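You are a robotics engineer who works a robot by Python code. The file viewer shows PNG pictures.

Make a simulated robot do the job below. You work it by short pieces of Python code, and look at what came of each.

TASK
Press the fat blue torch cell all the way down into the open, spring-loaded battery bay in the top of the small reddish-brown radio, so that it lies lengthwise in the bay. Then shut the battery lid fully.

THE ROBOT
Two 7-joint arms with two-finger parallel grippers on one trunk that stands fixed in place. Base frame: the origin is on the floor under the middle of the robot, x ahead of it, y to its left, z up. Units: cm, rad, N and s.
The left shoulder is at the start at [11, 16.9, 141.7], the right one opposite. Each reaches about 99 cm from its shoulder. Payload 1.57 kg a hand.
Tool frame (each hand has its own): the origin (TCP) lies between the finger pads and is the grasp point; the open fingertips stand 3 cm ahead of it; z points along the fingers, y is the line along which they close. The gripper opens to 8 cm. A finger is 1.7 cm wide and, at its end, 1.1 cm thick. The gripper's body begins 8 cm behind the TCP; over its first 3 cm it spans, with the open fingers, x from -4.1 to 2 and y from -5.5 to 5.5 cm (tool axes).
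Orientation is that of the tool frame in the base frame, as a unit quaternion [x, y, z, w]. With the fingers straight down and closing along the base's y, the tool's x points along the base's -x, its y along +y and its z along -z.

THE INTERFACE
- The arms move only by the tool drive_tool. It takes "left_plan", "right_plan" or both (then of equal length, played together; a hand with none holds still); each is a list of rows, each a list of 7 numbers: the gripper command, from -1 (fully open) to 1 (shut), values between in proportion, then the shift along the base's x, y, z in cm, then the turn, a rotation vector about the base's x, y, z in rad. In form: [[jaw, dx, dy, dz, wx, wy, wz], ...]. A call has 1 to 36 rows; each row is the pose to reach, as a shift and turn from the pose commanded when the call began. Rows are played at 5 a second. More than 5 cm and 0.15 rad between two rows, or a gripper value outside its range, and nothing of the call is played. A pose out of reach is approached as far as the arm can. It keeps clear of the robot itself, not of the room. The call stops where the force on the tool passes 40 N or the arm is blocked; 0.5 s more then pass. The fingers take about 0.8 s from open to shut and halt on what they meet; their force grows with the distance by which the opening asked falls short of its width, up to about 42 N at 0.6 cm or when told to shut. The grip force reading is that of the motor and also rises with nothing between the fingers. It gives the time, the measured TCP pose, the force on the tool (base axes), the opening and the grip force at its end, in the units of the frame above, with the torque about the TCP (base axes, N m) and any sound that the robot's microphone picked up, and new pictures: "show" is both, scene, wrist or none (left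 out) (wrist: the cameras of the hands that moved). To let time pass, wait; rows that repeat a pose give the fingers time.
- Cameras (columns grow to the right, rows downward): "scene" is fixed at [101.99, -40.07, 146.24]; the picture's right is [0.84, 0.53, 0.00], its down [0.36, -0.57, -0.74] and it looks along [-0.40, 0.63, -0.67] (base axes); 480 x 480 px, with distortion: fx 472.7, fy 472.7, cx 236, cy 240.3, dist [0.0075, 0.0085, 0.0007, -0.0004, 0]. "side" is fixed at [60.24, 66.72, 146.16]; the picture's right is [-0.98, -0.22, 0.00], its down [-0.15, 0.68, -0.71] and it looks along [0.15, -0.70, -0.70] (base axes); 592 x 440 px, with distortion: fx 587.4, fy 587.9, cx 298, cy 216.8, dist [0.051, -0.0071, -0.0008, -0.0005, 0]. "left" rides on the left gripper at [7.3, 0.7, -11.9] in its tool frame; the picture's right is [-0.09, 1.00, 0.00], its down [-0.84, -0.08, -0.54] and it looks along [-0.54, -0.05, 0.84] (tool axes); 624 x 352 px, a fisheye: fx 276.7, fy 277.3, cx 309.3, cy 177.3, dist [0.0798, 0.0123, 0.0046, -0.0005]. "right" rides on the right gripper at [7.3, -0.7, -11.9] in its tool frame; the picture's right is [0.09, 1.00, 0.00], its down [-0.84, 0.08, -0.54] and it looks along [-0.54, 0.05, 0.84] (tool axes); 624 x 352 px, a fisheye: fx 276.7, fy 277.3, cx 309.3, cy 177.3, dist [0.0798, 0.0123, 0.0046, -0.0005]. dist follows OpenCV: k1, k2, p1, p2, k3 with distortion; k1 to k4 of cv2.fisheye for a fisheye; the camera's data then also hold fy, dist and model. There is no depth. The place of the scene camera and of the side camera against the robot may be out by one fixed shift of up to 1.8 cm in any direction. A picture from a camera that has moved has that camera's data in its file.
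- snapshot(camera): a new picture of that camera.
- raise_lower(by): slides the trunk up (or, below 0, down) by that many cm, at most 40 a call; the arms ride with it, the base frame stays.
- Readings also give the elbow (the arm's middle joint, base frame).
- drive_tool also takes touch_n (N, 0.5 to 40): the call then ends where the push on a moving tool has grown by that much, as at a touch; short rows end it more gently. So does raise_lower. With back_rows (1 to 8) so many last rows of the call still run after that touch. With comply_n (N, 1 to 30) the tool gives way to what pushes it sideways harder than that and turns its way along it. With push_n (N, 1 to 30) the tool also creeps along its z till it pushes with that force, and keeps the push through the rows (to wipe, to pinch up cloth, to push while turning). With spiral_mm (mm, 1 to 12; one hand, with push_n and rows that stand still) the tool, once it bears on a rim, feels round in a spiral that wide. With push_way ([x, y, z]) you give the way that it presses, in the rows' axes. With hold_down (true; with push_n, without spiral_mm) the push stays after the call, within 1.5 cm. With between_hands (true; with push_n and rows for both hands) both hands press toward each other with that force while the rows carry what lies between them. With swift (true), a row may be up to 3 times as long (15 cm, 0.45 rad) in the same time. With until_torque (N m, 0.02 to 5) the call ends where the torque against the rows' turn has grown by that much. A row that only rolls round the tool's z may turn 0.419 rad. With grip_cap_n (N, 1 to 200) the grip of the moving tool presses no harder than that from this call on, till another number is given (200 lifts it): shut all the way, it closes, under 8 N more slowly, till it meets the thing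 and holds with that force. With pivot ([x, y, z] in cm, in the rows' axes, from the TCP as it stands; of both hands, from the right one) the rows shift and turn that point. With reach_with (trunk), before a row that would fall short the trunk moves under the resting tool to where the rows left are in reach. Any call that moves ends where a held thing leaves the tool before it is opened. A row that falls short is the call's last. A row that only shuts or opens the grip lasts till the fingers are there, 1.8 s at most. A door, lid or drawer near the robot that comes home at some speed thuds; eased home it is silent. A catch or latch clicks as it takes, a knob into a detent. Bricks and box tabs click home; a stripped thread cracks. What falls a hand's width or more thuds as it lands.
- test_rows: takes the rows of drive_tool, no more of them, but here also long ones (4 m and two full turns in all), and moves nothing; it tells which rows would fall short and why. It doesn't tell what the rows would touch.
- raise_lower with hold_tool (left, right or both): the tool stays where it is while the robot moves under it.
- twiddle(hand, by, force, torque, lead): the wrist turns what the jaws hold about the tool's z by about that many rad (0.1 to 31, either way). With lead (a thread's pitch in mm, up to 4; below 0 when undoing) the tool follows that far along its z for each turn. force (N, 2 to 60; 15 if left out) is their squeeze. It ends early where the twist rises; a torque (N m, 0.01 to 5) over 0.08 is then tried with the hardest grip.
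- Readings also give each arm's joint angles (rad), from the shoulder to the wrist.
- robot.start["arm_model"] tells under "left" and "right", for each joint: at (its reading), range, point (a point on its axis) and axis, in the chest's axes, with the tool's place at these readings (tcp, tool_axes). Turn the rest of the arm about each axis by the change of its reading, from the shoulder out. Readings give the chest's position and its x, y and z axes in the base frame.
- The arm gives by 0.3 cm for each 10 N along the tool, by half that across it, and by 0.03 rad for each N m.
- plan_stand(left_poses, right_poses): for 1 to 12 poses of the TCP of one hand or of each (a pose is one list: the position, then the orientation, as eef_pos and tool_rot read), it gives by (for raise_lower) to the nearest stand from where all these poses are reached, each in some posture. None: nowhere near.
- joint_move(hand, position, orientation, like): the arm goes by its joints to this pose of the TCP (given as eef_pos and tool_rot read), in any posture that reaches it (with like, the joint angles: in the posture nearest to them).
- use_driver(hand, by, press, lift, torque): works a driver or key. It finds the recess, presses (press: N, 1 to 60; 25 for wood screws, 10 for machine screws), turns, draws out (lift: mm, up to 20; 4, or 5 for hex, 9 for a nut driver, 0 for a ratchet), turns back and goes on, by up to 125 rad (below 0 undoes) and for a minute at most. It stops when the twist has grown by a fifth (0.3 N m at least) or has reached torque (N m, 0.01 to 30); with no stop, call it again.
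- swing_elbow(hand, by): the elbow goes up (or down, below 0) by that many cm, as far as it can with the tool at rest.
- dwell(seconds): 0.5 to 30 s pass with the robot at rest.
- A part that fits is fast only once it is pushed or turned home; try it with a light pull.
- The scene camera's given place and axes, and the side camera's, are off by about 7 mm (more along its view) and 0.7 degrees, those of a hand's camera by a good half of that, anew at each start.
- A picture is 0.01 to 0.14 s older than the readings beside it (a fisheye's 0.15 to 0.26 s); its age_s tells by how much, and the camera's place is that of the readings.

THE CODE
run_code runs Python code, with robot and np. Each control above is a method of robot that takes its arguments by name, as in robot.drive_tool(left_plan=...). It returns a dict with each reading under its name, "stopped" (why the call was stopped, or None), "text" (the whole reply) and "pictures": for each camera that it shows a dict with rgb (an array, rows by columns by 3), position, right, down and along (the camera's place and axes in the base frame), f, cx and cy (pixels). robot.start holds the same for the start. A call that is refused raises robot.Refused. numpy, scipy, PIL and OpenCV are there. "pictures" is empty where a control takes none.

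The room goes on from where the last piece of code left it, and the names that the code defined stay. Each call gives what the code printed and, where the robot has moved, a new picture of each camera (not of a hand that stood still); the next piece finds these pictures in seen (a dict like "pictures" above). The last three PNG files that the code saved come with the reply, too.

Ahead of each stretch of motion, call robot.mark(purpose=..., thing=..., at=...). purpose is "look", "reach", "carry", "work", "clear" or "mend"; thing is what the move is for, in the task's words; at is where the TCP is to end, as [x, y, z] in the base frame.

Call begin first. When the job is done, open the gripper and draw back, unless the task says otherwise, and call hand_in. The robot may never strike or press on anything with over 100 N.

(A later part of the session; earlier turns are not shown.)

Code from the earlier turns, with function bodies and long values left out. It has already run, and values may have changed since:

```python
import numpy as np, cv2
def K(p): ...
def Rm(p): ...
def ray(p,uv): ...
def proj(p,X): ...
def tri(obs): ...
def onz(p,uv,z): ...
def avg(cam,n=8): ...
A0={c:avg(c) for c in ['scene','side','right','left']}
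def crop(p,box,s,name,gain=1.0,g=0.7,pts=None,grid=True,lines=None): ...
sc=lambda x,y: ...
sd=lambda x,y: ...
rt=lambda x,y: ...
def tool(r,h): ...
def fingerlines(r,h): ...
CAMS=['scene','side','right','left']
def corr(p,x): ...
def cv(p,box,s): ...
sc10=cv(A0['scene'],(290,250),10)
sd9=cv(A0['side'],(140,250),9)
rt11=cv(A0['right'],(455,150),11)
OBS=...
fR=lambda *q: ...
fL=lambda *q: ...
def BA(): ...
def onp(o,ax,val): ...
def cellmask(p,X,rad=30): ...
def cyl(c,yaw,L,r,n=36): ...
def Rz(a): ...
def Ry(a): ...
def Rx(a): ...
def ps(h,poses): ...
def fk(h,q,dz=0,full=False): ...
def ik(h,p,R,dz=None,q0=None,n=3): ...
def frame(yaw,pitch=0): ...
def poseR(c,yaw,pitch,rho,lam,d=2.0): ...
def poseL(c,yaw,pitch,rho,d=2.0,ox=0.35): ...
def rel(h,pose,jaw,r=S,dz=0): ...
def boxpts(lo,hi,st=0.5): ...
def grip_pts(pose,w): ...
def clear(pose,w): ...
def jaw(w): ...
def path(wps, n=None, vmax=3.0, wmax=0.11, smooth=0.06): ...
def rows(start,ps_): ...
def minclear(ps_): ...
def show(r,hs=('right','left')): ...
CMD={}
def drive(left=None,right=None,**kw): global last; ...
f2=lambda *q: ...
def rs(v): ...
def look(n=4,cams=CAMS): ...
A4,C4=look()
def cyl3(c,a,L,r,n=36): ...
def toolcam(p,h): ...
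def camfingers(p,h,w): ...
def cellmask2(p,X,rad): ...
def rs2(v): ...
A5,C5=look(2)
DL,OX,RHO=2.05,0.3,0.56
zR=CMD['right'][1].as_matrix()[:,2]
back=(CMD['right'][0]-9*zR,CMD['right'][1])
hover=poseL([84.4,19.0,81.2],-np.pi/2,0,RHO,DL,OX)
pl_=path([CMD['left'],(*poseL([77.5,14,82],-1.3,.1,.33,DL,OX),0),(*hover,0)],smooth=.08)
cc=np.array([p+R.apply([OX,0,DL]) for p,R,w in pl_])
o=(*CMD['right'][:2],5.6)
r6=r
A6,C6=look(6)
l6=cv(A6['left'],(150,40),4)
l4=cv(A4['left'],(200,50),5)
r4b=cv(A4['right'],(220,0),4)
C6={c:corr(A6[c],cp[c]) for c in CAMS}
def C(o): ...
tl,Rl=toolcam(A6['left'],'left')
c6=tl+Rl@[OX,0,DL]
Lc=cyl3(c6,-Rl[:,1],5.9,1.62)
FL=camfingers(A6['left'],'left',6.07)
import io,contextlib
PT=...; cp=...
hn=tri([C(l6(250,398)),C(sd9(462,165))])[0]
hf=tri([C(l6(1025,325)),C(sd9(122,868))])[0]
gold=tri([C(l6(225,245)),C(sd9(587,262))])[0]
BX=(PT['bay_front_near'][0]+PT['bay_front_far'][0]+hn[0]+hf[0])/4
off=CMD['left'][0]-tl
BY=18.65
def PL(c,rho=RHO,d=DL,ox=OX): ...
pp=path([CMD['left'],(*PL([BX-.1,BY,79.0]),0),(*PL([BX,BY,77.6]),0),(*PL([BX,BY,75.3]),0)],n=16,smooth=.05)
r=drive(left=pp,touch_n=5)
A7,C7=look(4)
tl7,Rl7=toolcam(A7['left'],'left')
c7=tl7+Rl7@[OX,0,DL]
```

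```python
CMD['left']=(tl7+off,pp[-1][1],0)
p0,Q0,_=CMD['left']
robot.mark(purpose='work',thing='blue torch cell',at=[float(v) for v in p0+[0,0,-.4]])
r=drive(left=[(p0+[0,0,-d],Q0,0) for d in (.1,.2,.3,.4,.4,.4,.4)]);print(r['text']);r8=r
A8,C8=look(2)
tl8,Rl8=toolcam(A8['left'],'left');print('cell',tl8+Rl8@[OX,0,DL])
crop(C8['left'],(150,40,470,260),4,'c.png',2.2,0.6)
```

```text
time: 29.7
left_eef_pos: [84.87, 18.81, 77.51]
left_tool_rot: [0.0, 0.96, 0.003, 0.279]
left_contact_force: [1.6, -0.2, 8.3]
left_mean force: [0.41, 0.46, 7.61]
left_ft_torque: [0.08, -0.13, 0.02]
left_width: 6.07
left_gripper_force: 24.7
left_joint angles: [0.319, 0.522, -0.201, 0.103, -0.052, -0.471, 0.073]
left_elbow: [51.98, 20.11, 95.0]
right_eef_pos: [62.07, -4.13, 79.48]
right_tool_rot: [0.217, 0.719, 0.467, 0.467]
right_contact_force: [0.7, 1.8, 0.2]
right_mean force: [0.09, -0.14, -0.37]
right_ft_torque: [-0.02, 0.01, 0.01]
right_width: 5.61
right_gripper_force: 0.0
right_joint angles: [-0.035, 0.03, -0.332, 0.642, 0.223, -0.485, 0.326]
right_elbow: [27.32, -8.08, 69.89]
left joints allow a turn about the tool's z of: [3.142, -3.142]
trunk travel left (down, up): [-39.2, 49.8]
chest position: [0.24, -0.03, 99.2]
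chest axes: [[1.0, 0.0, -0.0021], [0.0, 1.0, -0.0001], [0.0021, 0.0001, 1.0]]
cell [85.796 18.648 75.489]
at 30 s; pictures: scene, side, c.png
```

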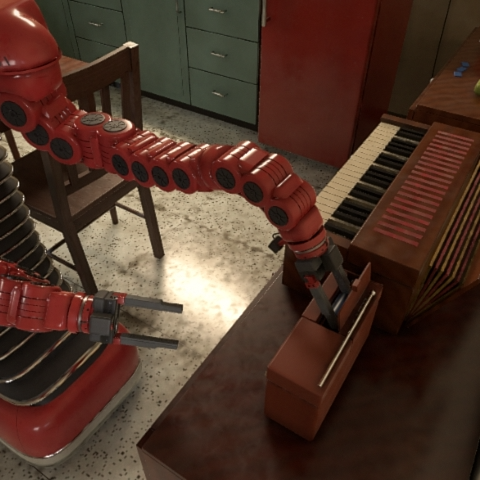

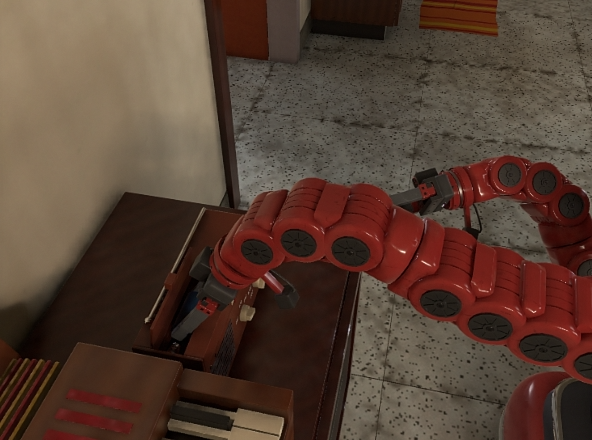

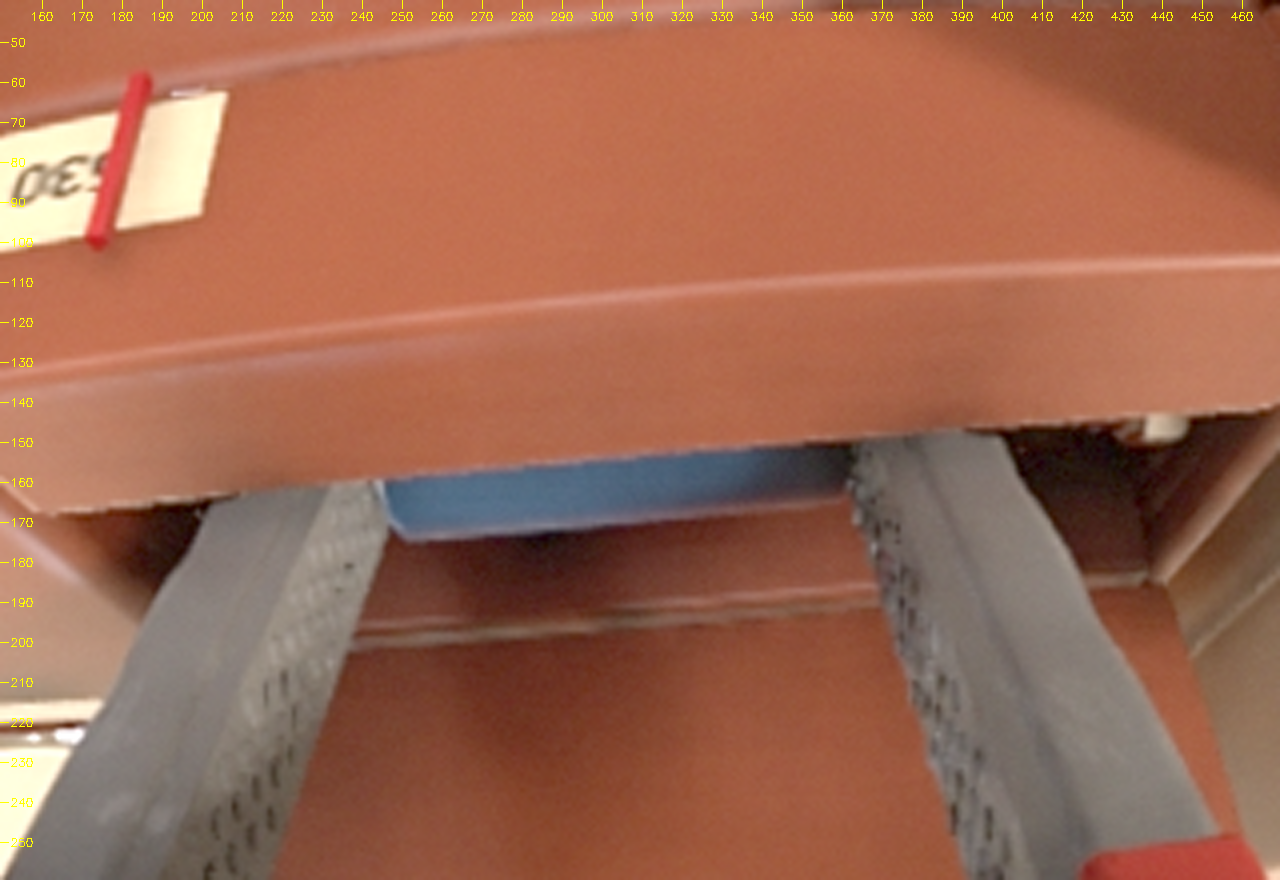

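```python
print('floor corner',onp(C(sd9(508,290)),1,11.8),onp(C(sd9(630,312)),1,11.8))
robot.mark(purpose='work',thing='blue torch cell',at=[float(v) for v in p0+[0,0,-.4]])
r=drive(left=[(p0+[0,0,-d],Q0,0) for d in (.6,.8,1.0,1.1,1.1,1.1,1.1)],grip_cap_n=40);print(r['text']);r9=r
A9,C9=look(2)
tl9,Rl9=toolcam(A9['left'],'left');print('cell',tl9+Rl9@[OX,0,DL])
crop(C9['left'],(150,40,470,260),4,'c.png',2.2,0.6)
```

```text
floor corner [87.628 11.8   74.159] [85.429 11.8   74.121]
time: 31.1
left_eef_pos: [84.91, 18.88, 77.53]
left_tool_rot: [0.001, 0.959, 0.002, 0.284]
left_contact_force: [-0.9, -1.1, 19.0]
left_mean force: [-1.53, -1.04, 19.12]
left_ft_torque: [0.06, -0.07, 0.0]
left_width: 6.06
left_gripper_force: 40.9
left_joint angles: [0.319, 0.517, -0.201, 0.106, -0.056, -0.468, 0.073]
left_elbow: [51.97, 19.87, 94.48]
right_eef_pos: [61.94, -4.08, 79.36]
right_tool_rot: [0.217, 0.719, 0.466, 0.467]
right_contact_force: [-0.9, 0.4, 0.3]
right_mean force: [0.17, 0.09, -0.09]
right_ft_torque: [0.01, 0.01, -0.01]
right_width: 5.61
right_gripper_force: 0.1
right_joint angles: [-0.033, 0.03, -0.332, 0.641, 0.223, -0.485, 0.326]
right_elbow: [27.32, -8.08, 69.89]
left joints allow a turn about the tool's z of: [2.967, -3.142]
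trunk travel left (down, up): [-39.2, 49.8]
chest position: [0.11, -0.01, 99.3]
chest axes: [[1.0, -0.0001, -0.0002], [0.0001, 1.0, 0.0004], [0.0002, -0.0004, 1.0]]
cell [85.632 18.658 75.581]
at 31 s; pictures: scene, side, c.png
```

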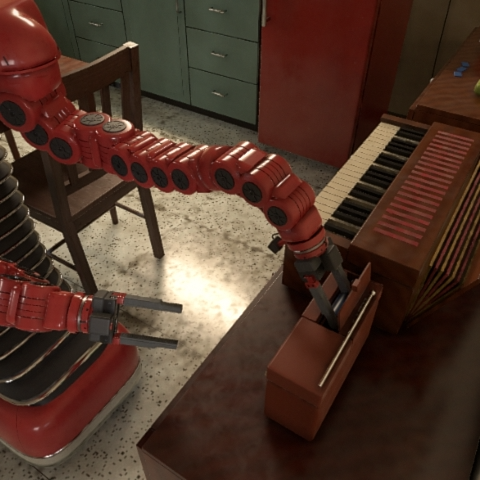

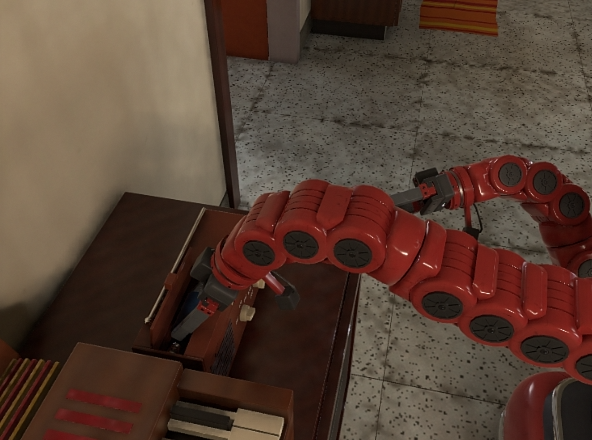

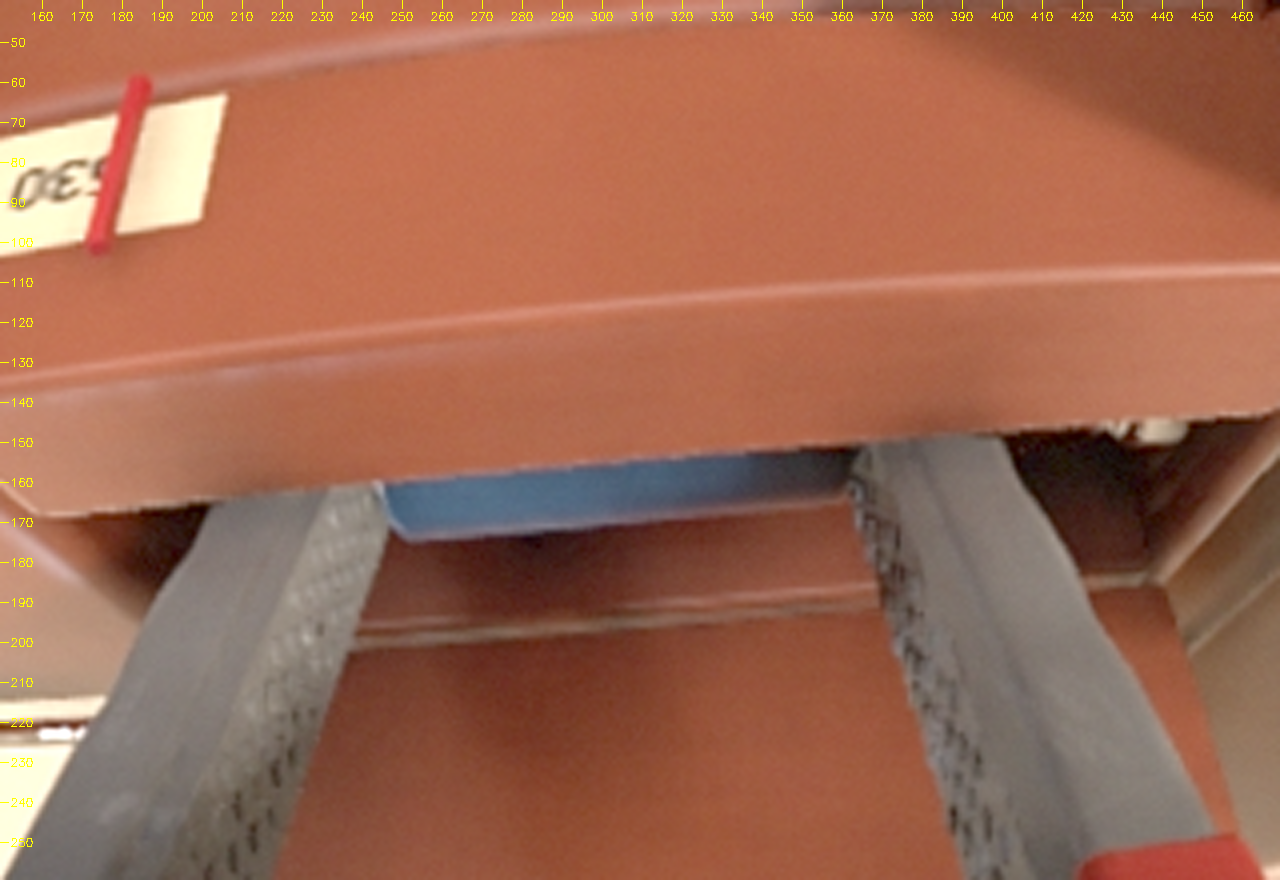

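```python
robot.mark(purpose='work',thing='blue torch cell',at=[float(v) for v in p0+[0,0,.3]])
r=drive(left=[(p0+[0,0,d],Q0,0) for d in (-.7,-.3,0,.2,.3,.3,.3,.3)]);print(r['text']);r10=r
A10,C10=look(2)
tl10,Rl10=toolcam(A10['left'],'left');print('cell',tl10+Rl10@[OX,0,DL])
crop(C10['left'],(150,40,470,260),4,'c.png',2.2,0.6)
```

```text
time: 32.8
left_eef_pos: [84.76, 18.95, 77.61]
left_tool_rot: [-0.002, 0.961, 0.0, 0.277]
left_contact_force: [1.3, -0.2, -0.4]
left_mean force: [0.93, -0.17, -1.52]
left_ft_torque: [0.01, -0.06, 0.0]
left_width: 6.06
left_gripper_force: 40.7
left_joint angles: [0.319, 0.524, -0.197, 0.105, -0.044, -0.475, 0.073]
left_elbow: [52.15, 20.16, 95.06]
right_eef_pos: [62.13, -4.16, 79.42]
right_tool_rot: [0.217, 0.72, 0.465, 0.468]
right_contact_force: [0.5, 0.3, 0.6]
right_mean force: [0.13, 0.3, -0.15]
right_ft_torque: [-0.04, 0.01, 0.0]
right_width: 5.61
right_gripper_force: 0.0
right_joint angles: [-0.037, 0.03, -0.332, 0.644, 0.222, -0.487, 0.328]
right_elbow: [27.29, -8.33, 70.24]
left joints allow a turn about the tool's z of: [2.967, -3.142]
trunk travel left (down, up): [-39.2, 49.8]
chest position: [0.27, -0.04, 99.19]
chest axes: [[1.0, 0.0, -0.0032], [0.0, 1.0, -0.0004], [0.0032, 0.0004, 1.0]]
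cell [85.781 18.788 75.819]
at 33 s; pictures: scene, side, c.png
```

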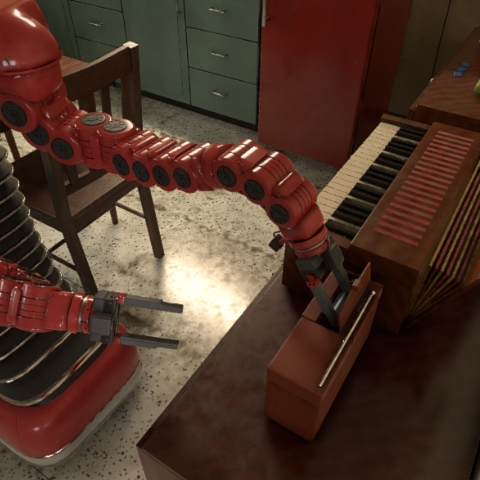

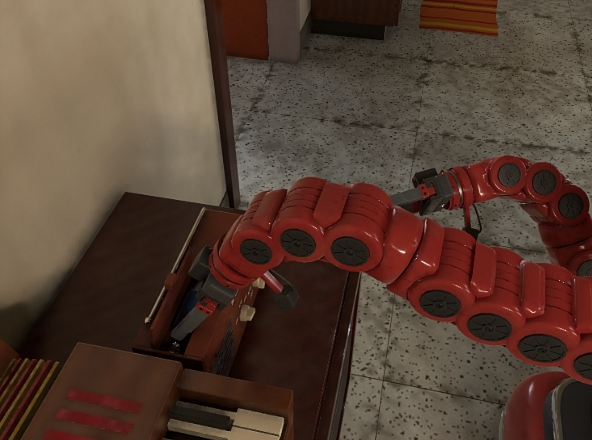

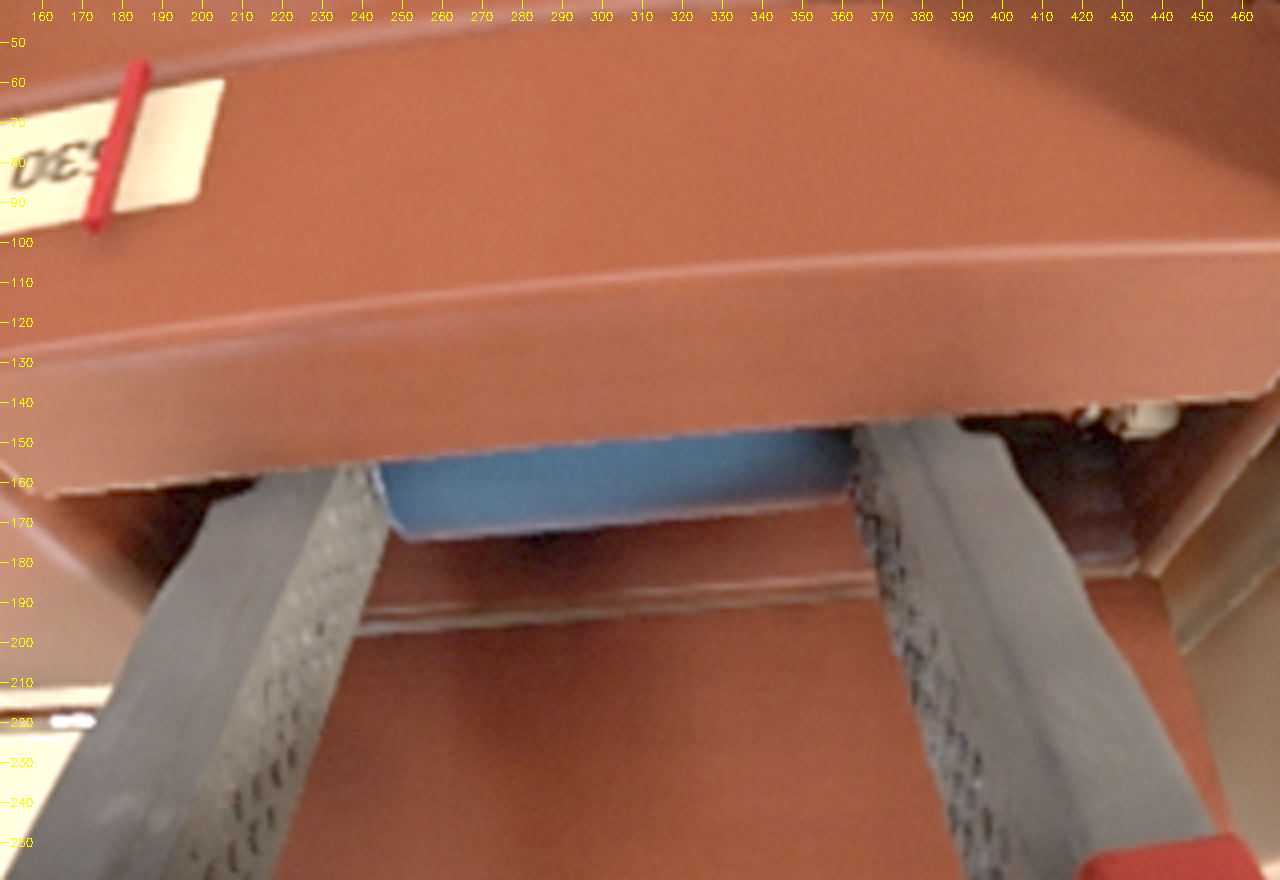

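```python
p1=p0+[0,.35,0]
robot.mark(purpose='work',thing='blue torch cell',at=[float(v) for v in p1])
r=drive(left=[(p0+[0,.2,.3],Q0,0)]+[(p1+[0,0,d],Q0,0) for d in (.15,-.2,-.6,-.9,-1.1,-1.1,-1.1,-1.1)]);print(r['text']);r11=r
A11,C11=look(2)
tl11,Rl11=toolcam(A11['left'],'left');print('cell',tl11+Rl11@[OX,0,DL])
# plan of the way out and over the lid (not moved yet)
HG=np.array([88.0,77.85]);LY=19.05;RL_=0.70
def PT_(x,z,rho=RL_): return PL([x,LY,z],rho,3,.85)
def Tarc(th):
    e=np.array([-np.cos(th),np.sin(th)]);n=np.array([np.sin(th),np.cos(th)])
    return HG+4.6*e+.2*n+.9*np.array([np.sin(RL_),-np.cos(RL_)]) if th>np.pi/2-RL_ else HG+3.7*e+.2*n
W=6.9
out=path([(p1,Q0,W),(*PT_(85.3,78.3,RHO),W),(*PT_(84.8,81.5,.62),W),(*PT_(86.2,83.5,.68),W),(*PT_(88.0,83.4),W)],vmax=1.6,smooth=.04)
for p,R,w in out: print((p-off+R.apply([.85,0,3]))[[0,2]],(p-off+R.apply([-.85,0,3]))[[0,2]])
arc=[(*PT_(88.5,82.6),W)]+[(*PT_(*Tarc(t)),W) for t in np.radians(np.linspace(81,0,12))]
print([Tarc(t).round(2).tolist() for t in np.radians(np.linspace(81,0,12))])
print(robot.test_rows(left_plan=rows(CMD['left'],out+arc))['text'])
```

```text
time: 34.7
left_eef_pos: [84.92, 19.25, 77.48]
left_tool_rot: [-0.001, 0.959, 0.003, 0.284]
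left_contact_force: [-1.6, -0.1, 18.1]
left_mean force: [-2.06, 0.17, 17.22]
left_ft_torque: [0.11, -0.01, 0.06]
left_width: 6.06
left_gripper_force: 41.0
left_joint angles: [0.323, 0.515, -0.197, 0.11, -0.054, -0.469, 0.065]
left_elbow: [51.81, 20.15, 94.27]
right_eef_pos: [61.85, -4.26, 79.5]
right_tool_rot: [0.217, 0.719, 0.467, 0.468]
right_contact_force: [-0.2, -0.4, 0.0]
right_mean force: [0.11, 0.5, -0.31]
right_ft_torque: [0.0, -0.03, -0.01]
right_width: 5.61
right_gripper_force: 0.1
right_joint angles: [-0.033, 0.03, -0.332, 0.641, 0.223, -0.485, 0.325]
right_elbow: [27.22, -8.33, 70.23]
left joints allow a turn about the tool's z of: [2.967, -3.142]
trunk travel left (down, up): [-39.2, 49.8]
chest position: [-0.04, -0.02, 99.22]
chest axes: [[1.0, 0.0, -0.0003], [0.0, 1.0, 0.0002], [0.0003, -0.0002, 1.0]]
cell [85.792 19.044 75.543]
[85.839 74.783] [87.28  75.686]
[85.68  75.821] [87.121 76.724]
[85.469 77.2  ] [86.909 78.103]
[85.256 78.58 ] [86.69  79.493]
[85.04  79.968] [86.451 80.915]
[84.912 81.343] [86.297 82.328]
[85.568 82.592] [86.918 83.624]
[86.593 83.429] [87.911 84.503]
[87.644 83.42 ] [88.949 84.51 ]
[88.  83.4] [89.3   84.495]
[[88.06, 81.74], [87.48, 81.63], [86.91, 81.45], [86.38, 81.2], [85.88, 80.89], [85.49, 80.57], [85.16, 80.23], [84.88, 79.84], [84.65, 79.43], [84.47, 78.98], [84.36, 78.52], [84.3, 78.05]]
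every row is in reach
at 35 s; pictures: scene, left, side
```

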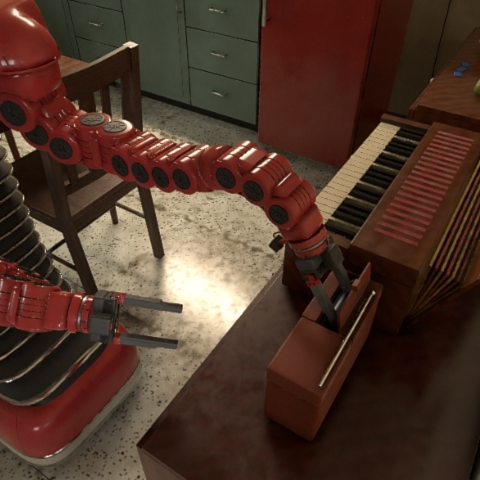

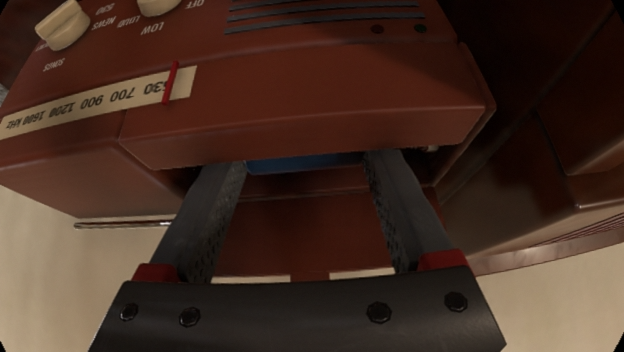

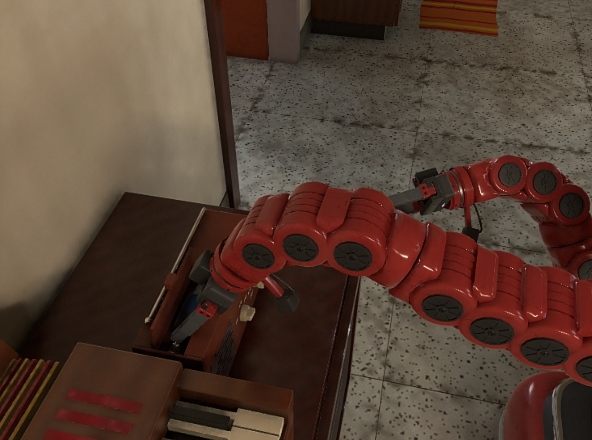

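```python
robot.mark(purpose='clear',thing='blue torch cell',at=[float(v) for v in p1])
p2=p1+[0,0,-.05]
r=drive(left=[(p1+[0,0,-.6],Q0,0),(p1+[0,0,-.2],Q0,0),(p2,Q0,0),(p2,Q0,W)]);show(r,('left',))
assert r['stopped'] is None and r['left_width']>6.5
robot.mark(purpose='reach',thing='battery lid',at=[float(v) for v in out[-1][0]])
r=drive(left=out);print(r['text']);r12=r
A12,C12=look(4)
t12,R12=toolcam(A12['left'],'left');print('T',t12+R12@[.85,0,3])
Lc=cyl3(np.array([85.8,19.05,75.65]),[0,1,0],5.9,1.62)
crop(C12['side'],(140,240,240,370),8,'a.png',2.2,0.6,lines=Lc)
crop(C12['scene'],(280,230,395,350),9,'b.png',1.6,0.6,lines=Lc)
crop(C12['left'],(130,0,490,220),4,'c.png',2.2,0.6,lines=Lc)
```

```text
t 35.8 stopped None
left [84.86 19.26 77.37] [-0.001  0.961  0.002  0.276] F [-0.6, -0.5, 0.1] w 6.86 g 0.1 q [0.319, 0.522, -0.195, 0.103, -0.045, -0.471, 0.066]
time: 38.4
left_eef_pos: [86.53, 19.31, 86.44]
left_tool_rot: [0.0, 0.94, 0.0, 0.342]
left_contact_force: [0.4, 0.3, -0.1]
left_ft_torque: [-0.01, 0.01, 0.03]
left_width: 6.86
left_gripper_force: 0.1
left_joint angles: [0.314, 0.557, -0.187, 0.115, -0.01, -0.475, 0.07]
left_elbow: [51.6, 20.83, 98.85]
right_eef_pos: [62.12, -4.02, 79.45]
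right_tool_rot: [0.217, 0.719, 0.467, 0.467]
right_contact_force: [-0.3, 0.2, 0.4]
right_ft_torque: [-0.02, 0.02, 0.0]
right_width: 5.61
right_gripper_force: 0.0
right_joint angles: [-0.037, 0.028, -0.332, 0.642, 0.223, -0.485, 0.326]
right_elbow: [27.37, -8.69, 69.67]
left joints allow a turn about the tool's z of: [3.142, -3.142]
trunk travel left (down, up): [-39.2, 49.8]
chest position: [0.34, -0.03, 99.29]
chest axes: [[1.0, 0.0, -0.0029], [0.0, 1.0, -0.0004], [0.0029, 0.0004, 1.0]]
T [87.826 19.109 83.65 ]
at 38 s; pictures: scene, left, side, a.png, b.png, c.png
```

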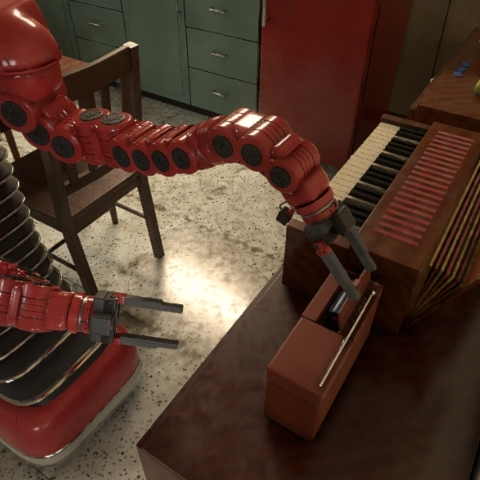

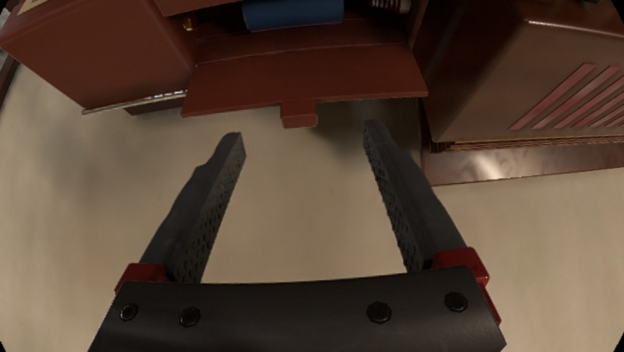

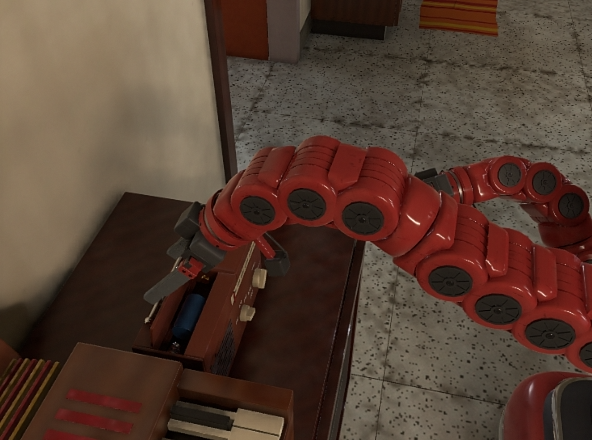

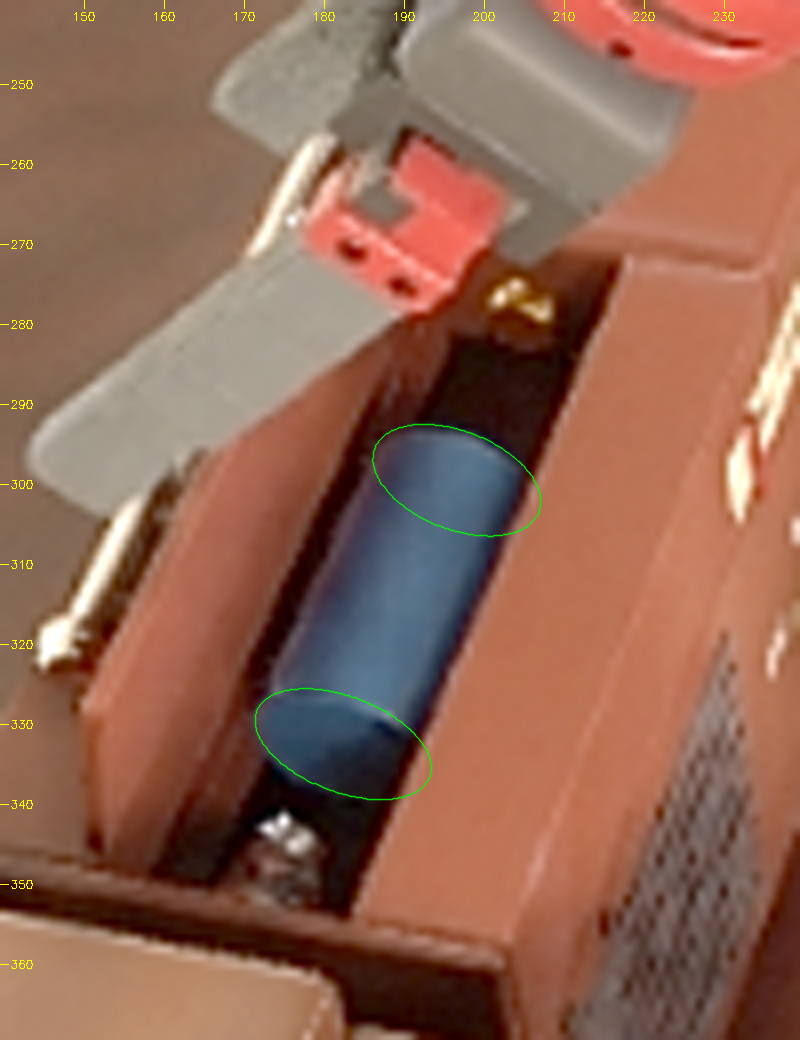

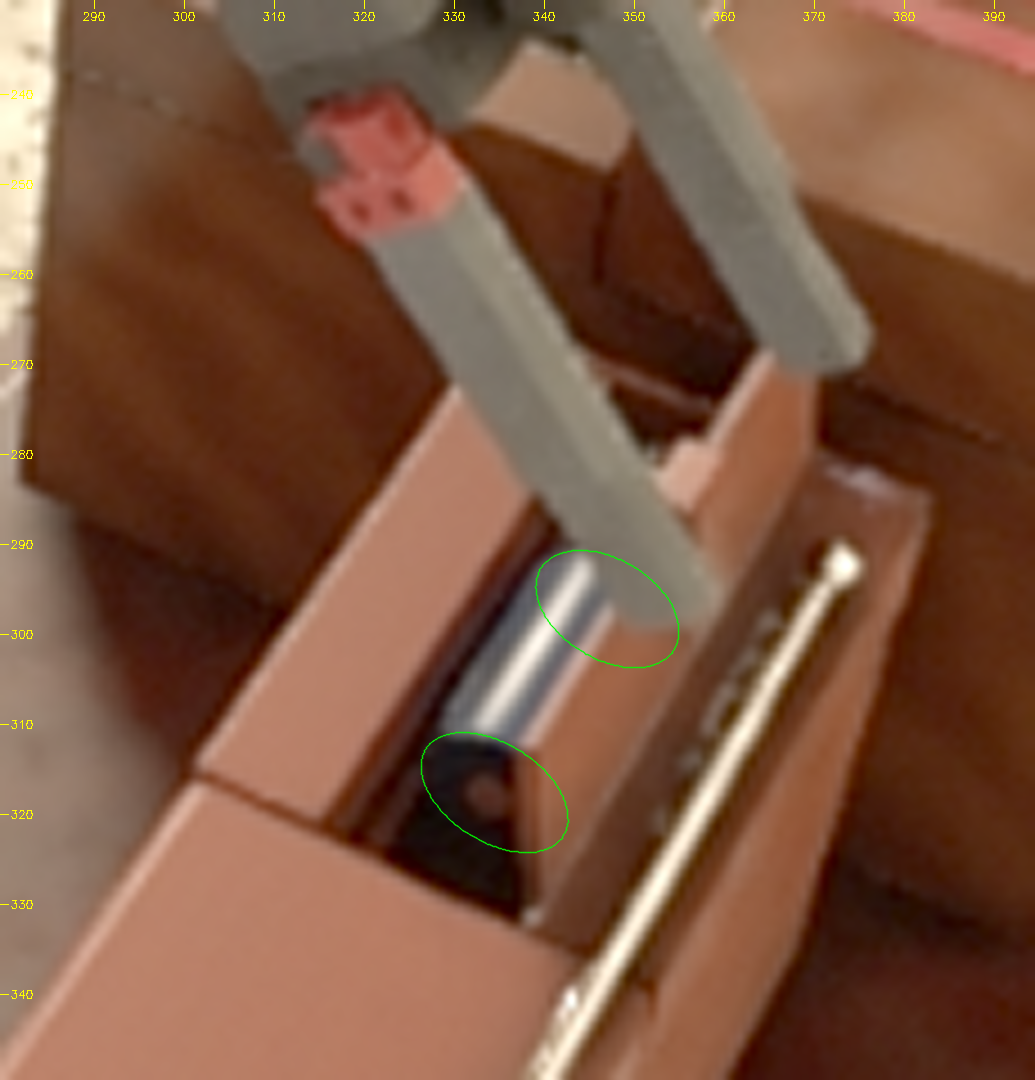

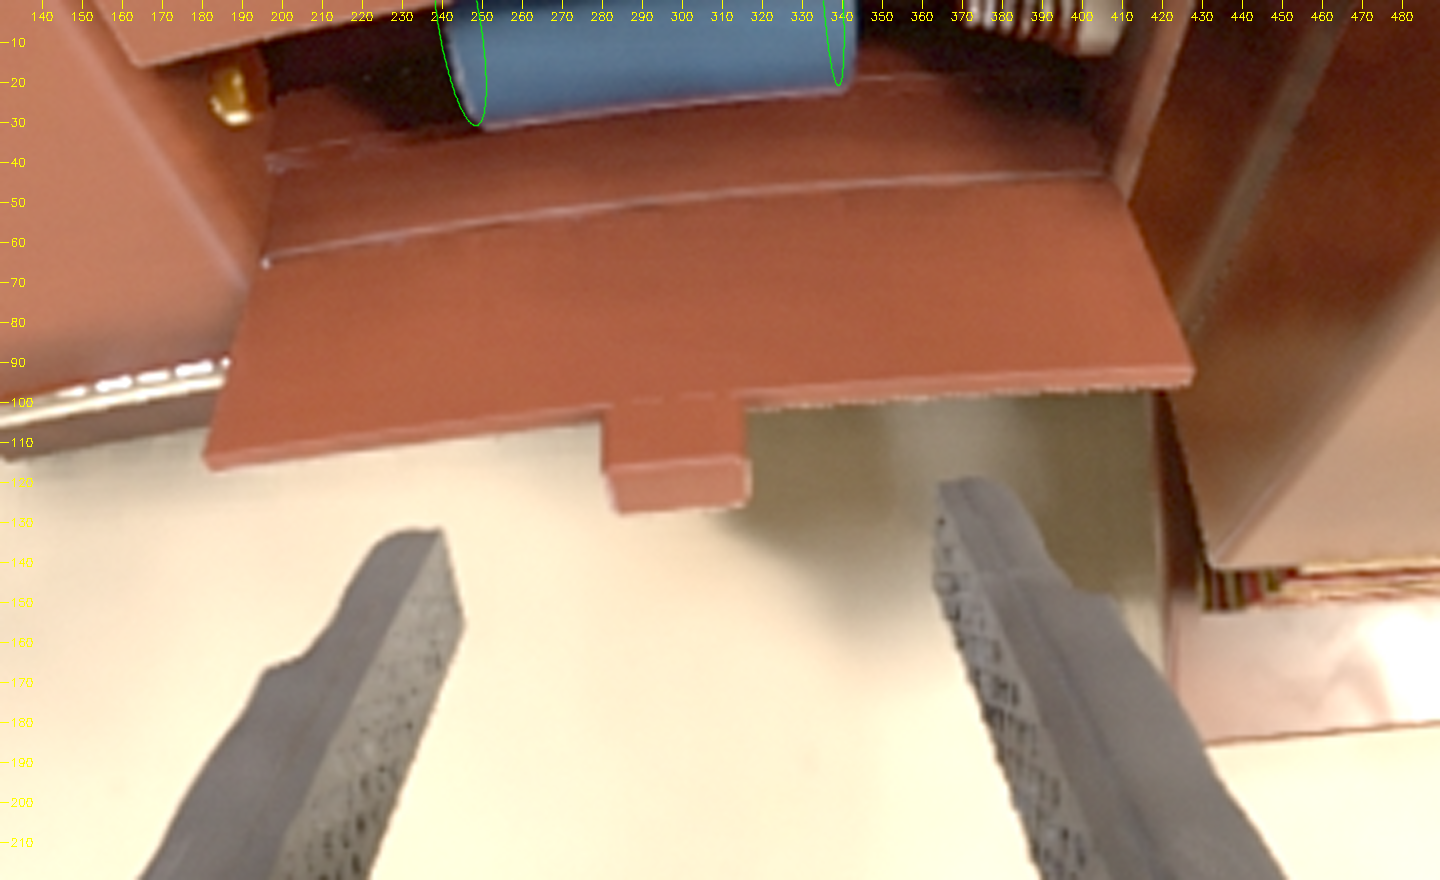

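```python
arc=[(*PT_(88.35,83.05),W),(*PT_(88.55,82.55),W),(*PT_(88.5,82.05),W)]+[(*PT_(*Tarc(t)),W) for t in np.radians(np.linspace(81,0,13))]+[(*PT_(84.3,z),W) for z in (77.8,77.6,77.4)]
robot.mark(purpose='work',thing='battery lid',at=[float(v) for v in PT_(84.3,77.9)[0]])
r=drive(left=arc,touch_n=7);print(r['text']);r13=r
A13,C13=look(4)
t13,R13=toolcam(A13['left'],'left');print('T',t13+R13@[.85,0,3])
crop(C13['side'],(130,240,250,370),8,'a.png',2.0,0.6)
crop(C13['scene'],(280,230,395,350),9,'b.png',1.6,0.6)
crop(C13['left'],(130,30,490,250),4,'c.png',2.2,0.6)
```

```text
time: 42.8
left_eef_pos: [82.96, 19.29, 81.17]
left_tool_rot: [0.001, 0.939, -0.001, 0.345]
left_contact_force: [-1.3, -0.5, 2.3]
left_ft_torque: [0.02, -0.03, 0.0]
left_width: 6.85
left_gripper_force: 0.0
left_joint angles: [0.323, 0.428, -0.227, 0.265, -0.171, -0.555, -0.009]
left_elbow: [49.8, 19.05, 90.2]
right_eef_pos: [62.12, -4.04, 79.45]
right_tool_rot: [0.217, 0.719, 0.467, 0.467]
right_contact_force: [-0.5, 0.0, -0.1]
right_ft_torque: [0.03, 0.01, -0.03]
right_width: 5.61
right_gripper_force: 0.1
right_joint angles: [-0.035, 0.03, -0.332, 0.642, 0.223, -0.485, 0.326]
right_elbow: [27.08, -8.39, 70.17]
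left joints allow a turn about the tool's z of: [3.142, -2.967]
trunk travel left (down, up): [-39.2, 49.8]
chest position: [0.3, -0.05, 99.28]
chest axes: [[1.0, 0.0, -0.0025], [0.0, 1.0, -0.0002], [0.0025, 0.0002, 1.0]]
heard: thud
stopped in row 19 (left hand): the force on the tool changed by as much as was asked; the commanded pose now lies on the row's line, as far along as the tool got
T [84.161 19.09  78.376]
at 43 s; pictures: scene, left, side, a.png, b.png, c.png
```

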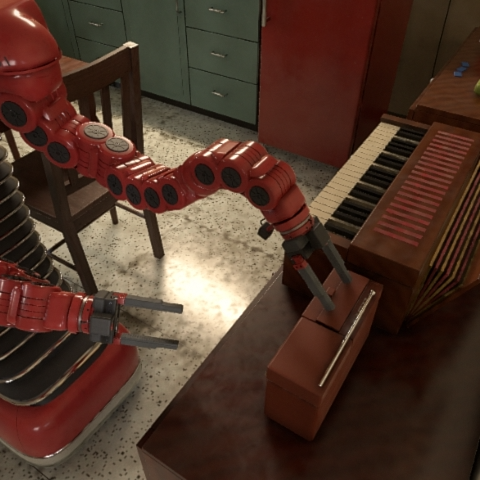

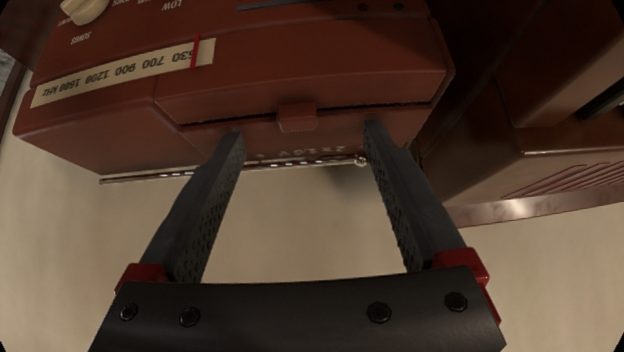

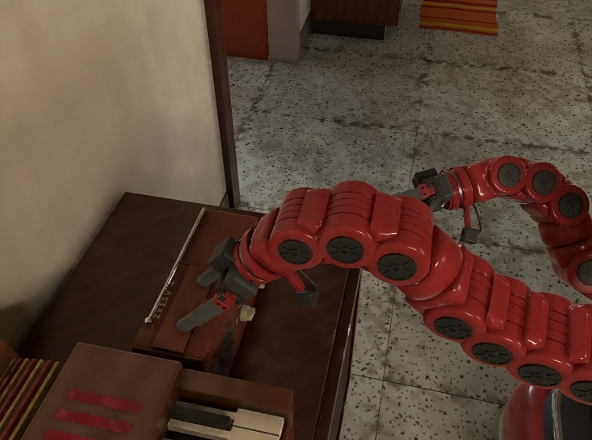

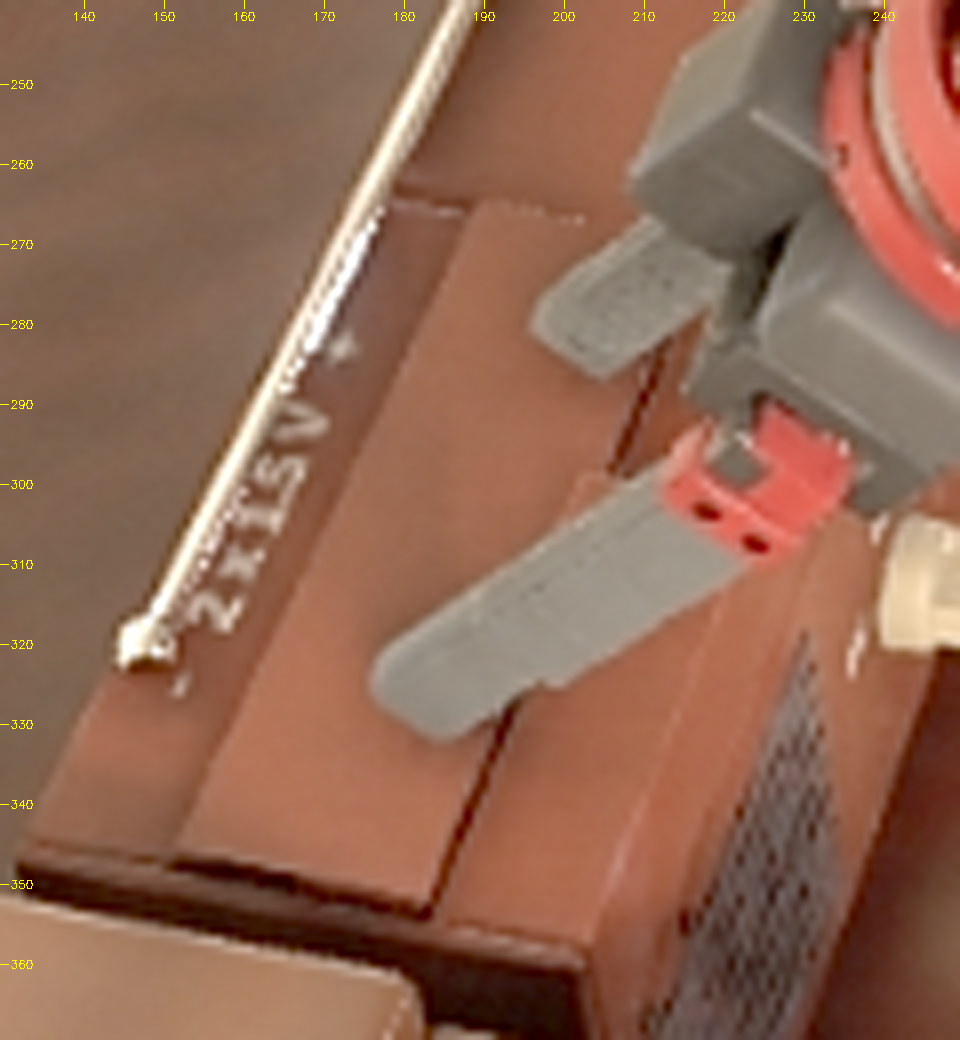

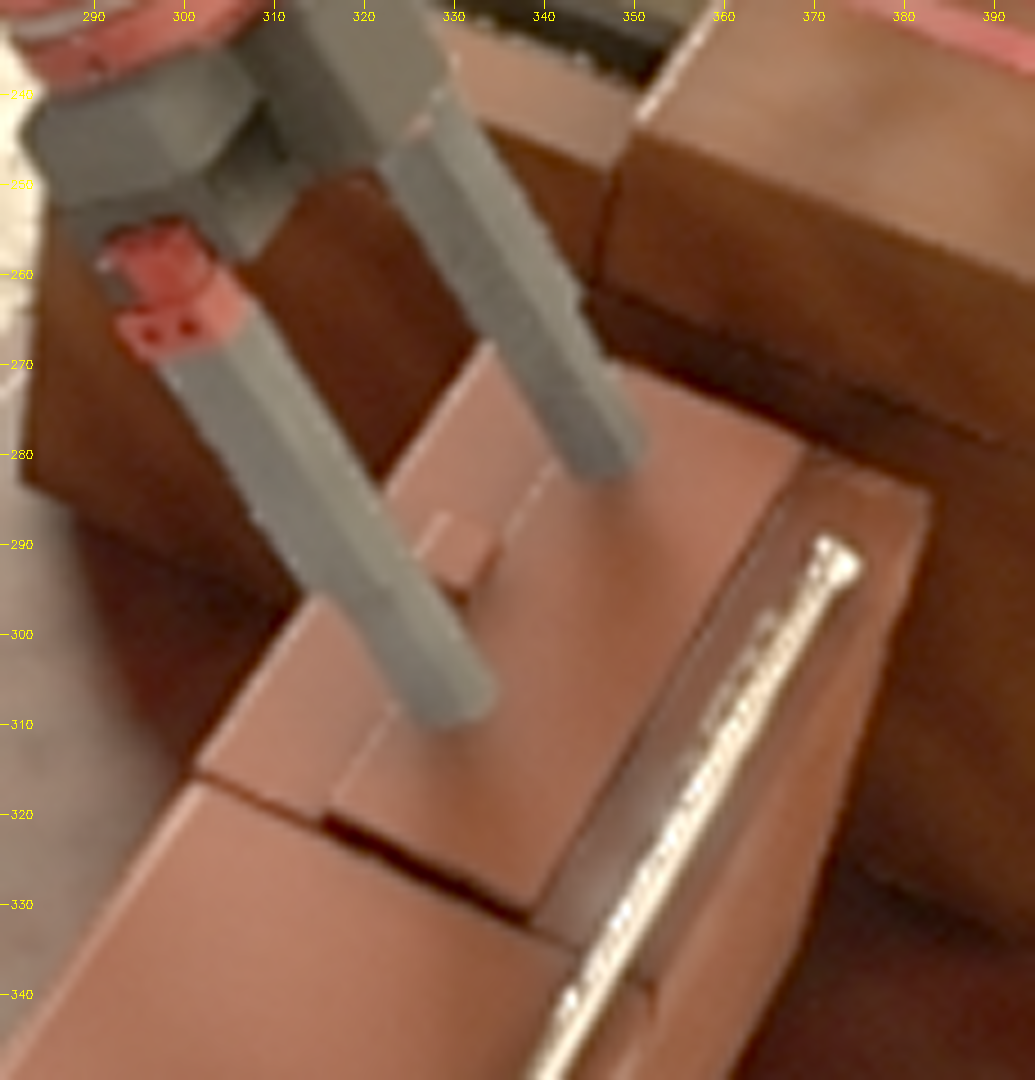

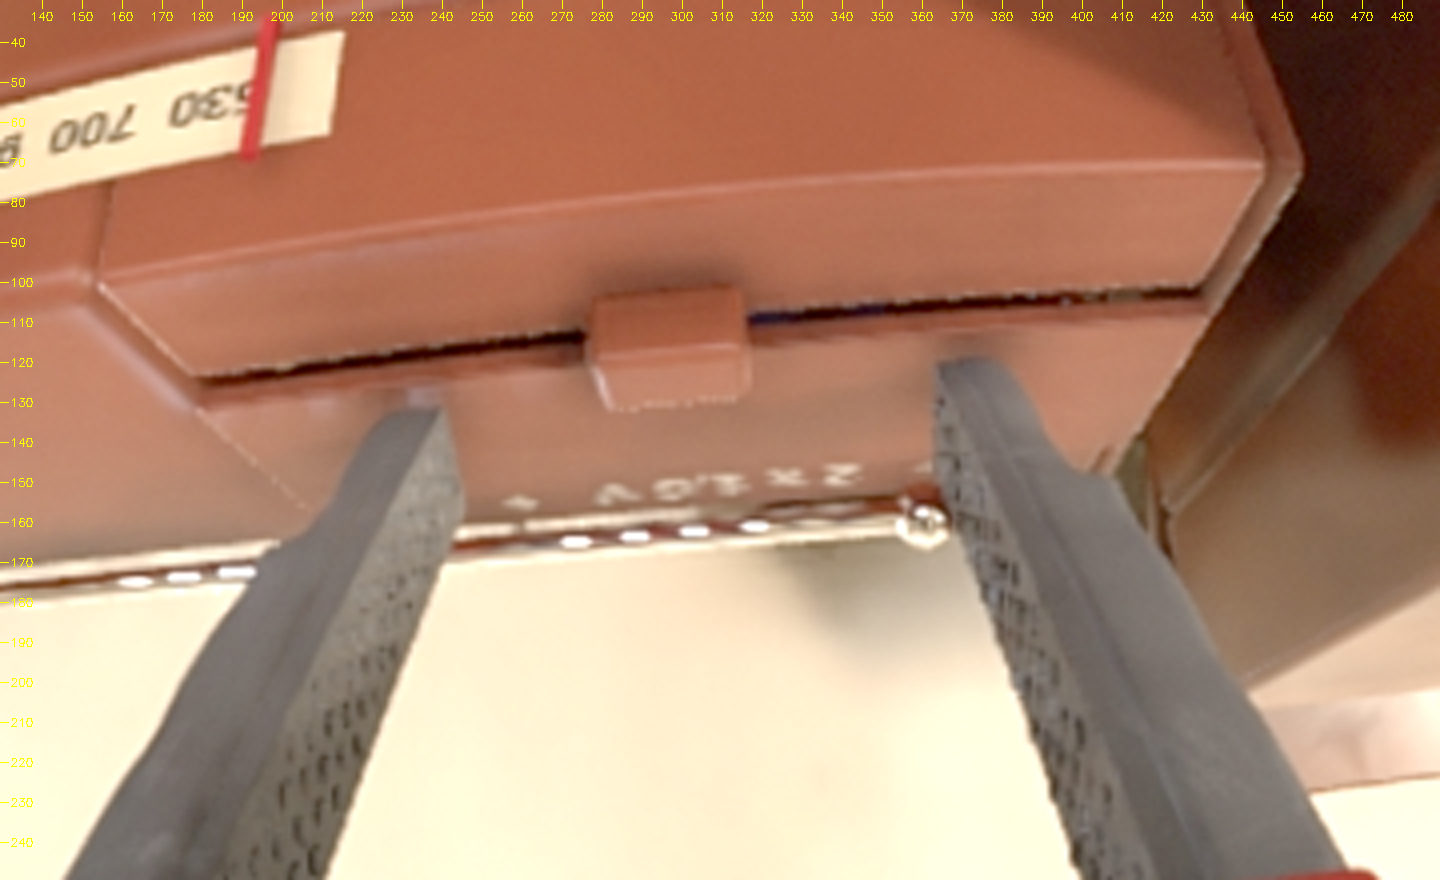

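```python
sa=cv(A13['side'],(130,240),8);sb=cv(A13['scene'],(280,230),9);lc=cv(A13['left'],(130,30),4)
print('front near top',tri([C(sb(322,808)),C(lc(203,408))]))
print('front far top',tri([C(sa(424,905)),C(lc(1203,315))]))
print('back near top',tri([C(sb(527,908)),C(sa(477,203))]))
print('back far top',tri([C(sb(806,446)),C(sa(172,855))]))
print('deck',tri([C(sb(932,493)),C(sa(20,848))]),tri([C(sb(200,765)),C(lc(103,288))]),tri([C(sa(580,955)),C(lc(1262,165))]))
CMD['left']=(t13+off,arc[-1][1],W);q0,Q1,_=CMD['left']
robot.mark(purpose='work',thing='battery lid',at=[float(v) for v in q0+[0,0,-.2]])
r=drive(left=[(q0+[0,0,-d],Q1,W) for d in (.2,.4,.6,.75,.75,.75,.75)]);print(r['text']);r14=r
A14,C14=look(4)
t14,R14=toolcam(A14['left'],'left');print('T',t14+R14@[.85,0,3])
crop(C14['left'],(130,30,490,250),4,'c.png',2.2,0.6)
```

```text
front near top (array([83.677, 11.965, 78.153]), [array([ 0.5, -0.2]), array([-1.4, -0.9])])
front far top (array([83.742, 26.446, 78.114]), [array([-0.1, -0.3]), array([ 0.4, -0.6])])
back near top (array([88.068, 11.873, 78.122]), [array([0.4, 0. ]), array([0.4, 0. ])])
back far top (array([88.116, 26.431, 78.119]), [array([ 0.1, -0. ]), array([0.2, 0. ])])
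deck (array([90.783, 26.73 , 77.941]), [array([-0.2, -0. ]), array([-0.3,  0. ])]) (array([81.016, 11.911, 77.712]), [array([ 0.2, -0.1]), array([-0.8, -0.5])]) (array([81.103, 26.492, 77.528]), [array([-0.1, -0.2]), array([ 0.3, -0.6])])
time: 44.3
left_eef_pos: [82.91, 19.38, 81.11]
left_tool_rot: [0.0, 0.936, 0.0, 0.352]
left_contact_force: [0.5, -0.7, 13.2]
left_mean force: [0.65, -0.16, 13.26]
left_ft_torque: [0.01, -0.18, -0.05]
left_width: 6.85
left_gripper_force: 0.1
left_joint angles: [0.319, 0.421, -0.229, 0.274, -0.178, -0.552, -0.017]
left_elbow: [49.65, 18.93, 89.71]
right_eef_pos: [62.05, -4.21, 79.45]
right_tool_rot: [0.217, 0.719, 0.467, 0.467]
right_contact_force: [-0.1, 0.0, -0.1]
right_mean force: [0.12, 0.11, -0.09]
right_ft_torque: [0.02, 0.05, 0.01]
right_width: 5.61
right_gripper_force: 0.0
right_joint angles: [-0.033, 0.03, -0.332, 0.642, 0.223, -0.485, 0.326]
right_elbow: [27.08, -8.39, 70.17]
left joints allow a turn about the tool's z of: [3.142, -2.967]
trunk travel left (down, up): [-39.2, 49.8]
chest position: [0.17, -0.04, 99.14]
chest axes: [[1.0, 0.0, -0.0011], [0.0, 1.0, 0.0001], [0.0011, -0.0001, 1.0]]
T [84.342 19.182 78.22 ]
at 44 s; pictures: scene, side, c.png
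```

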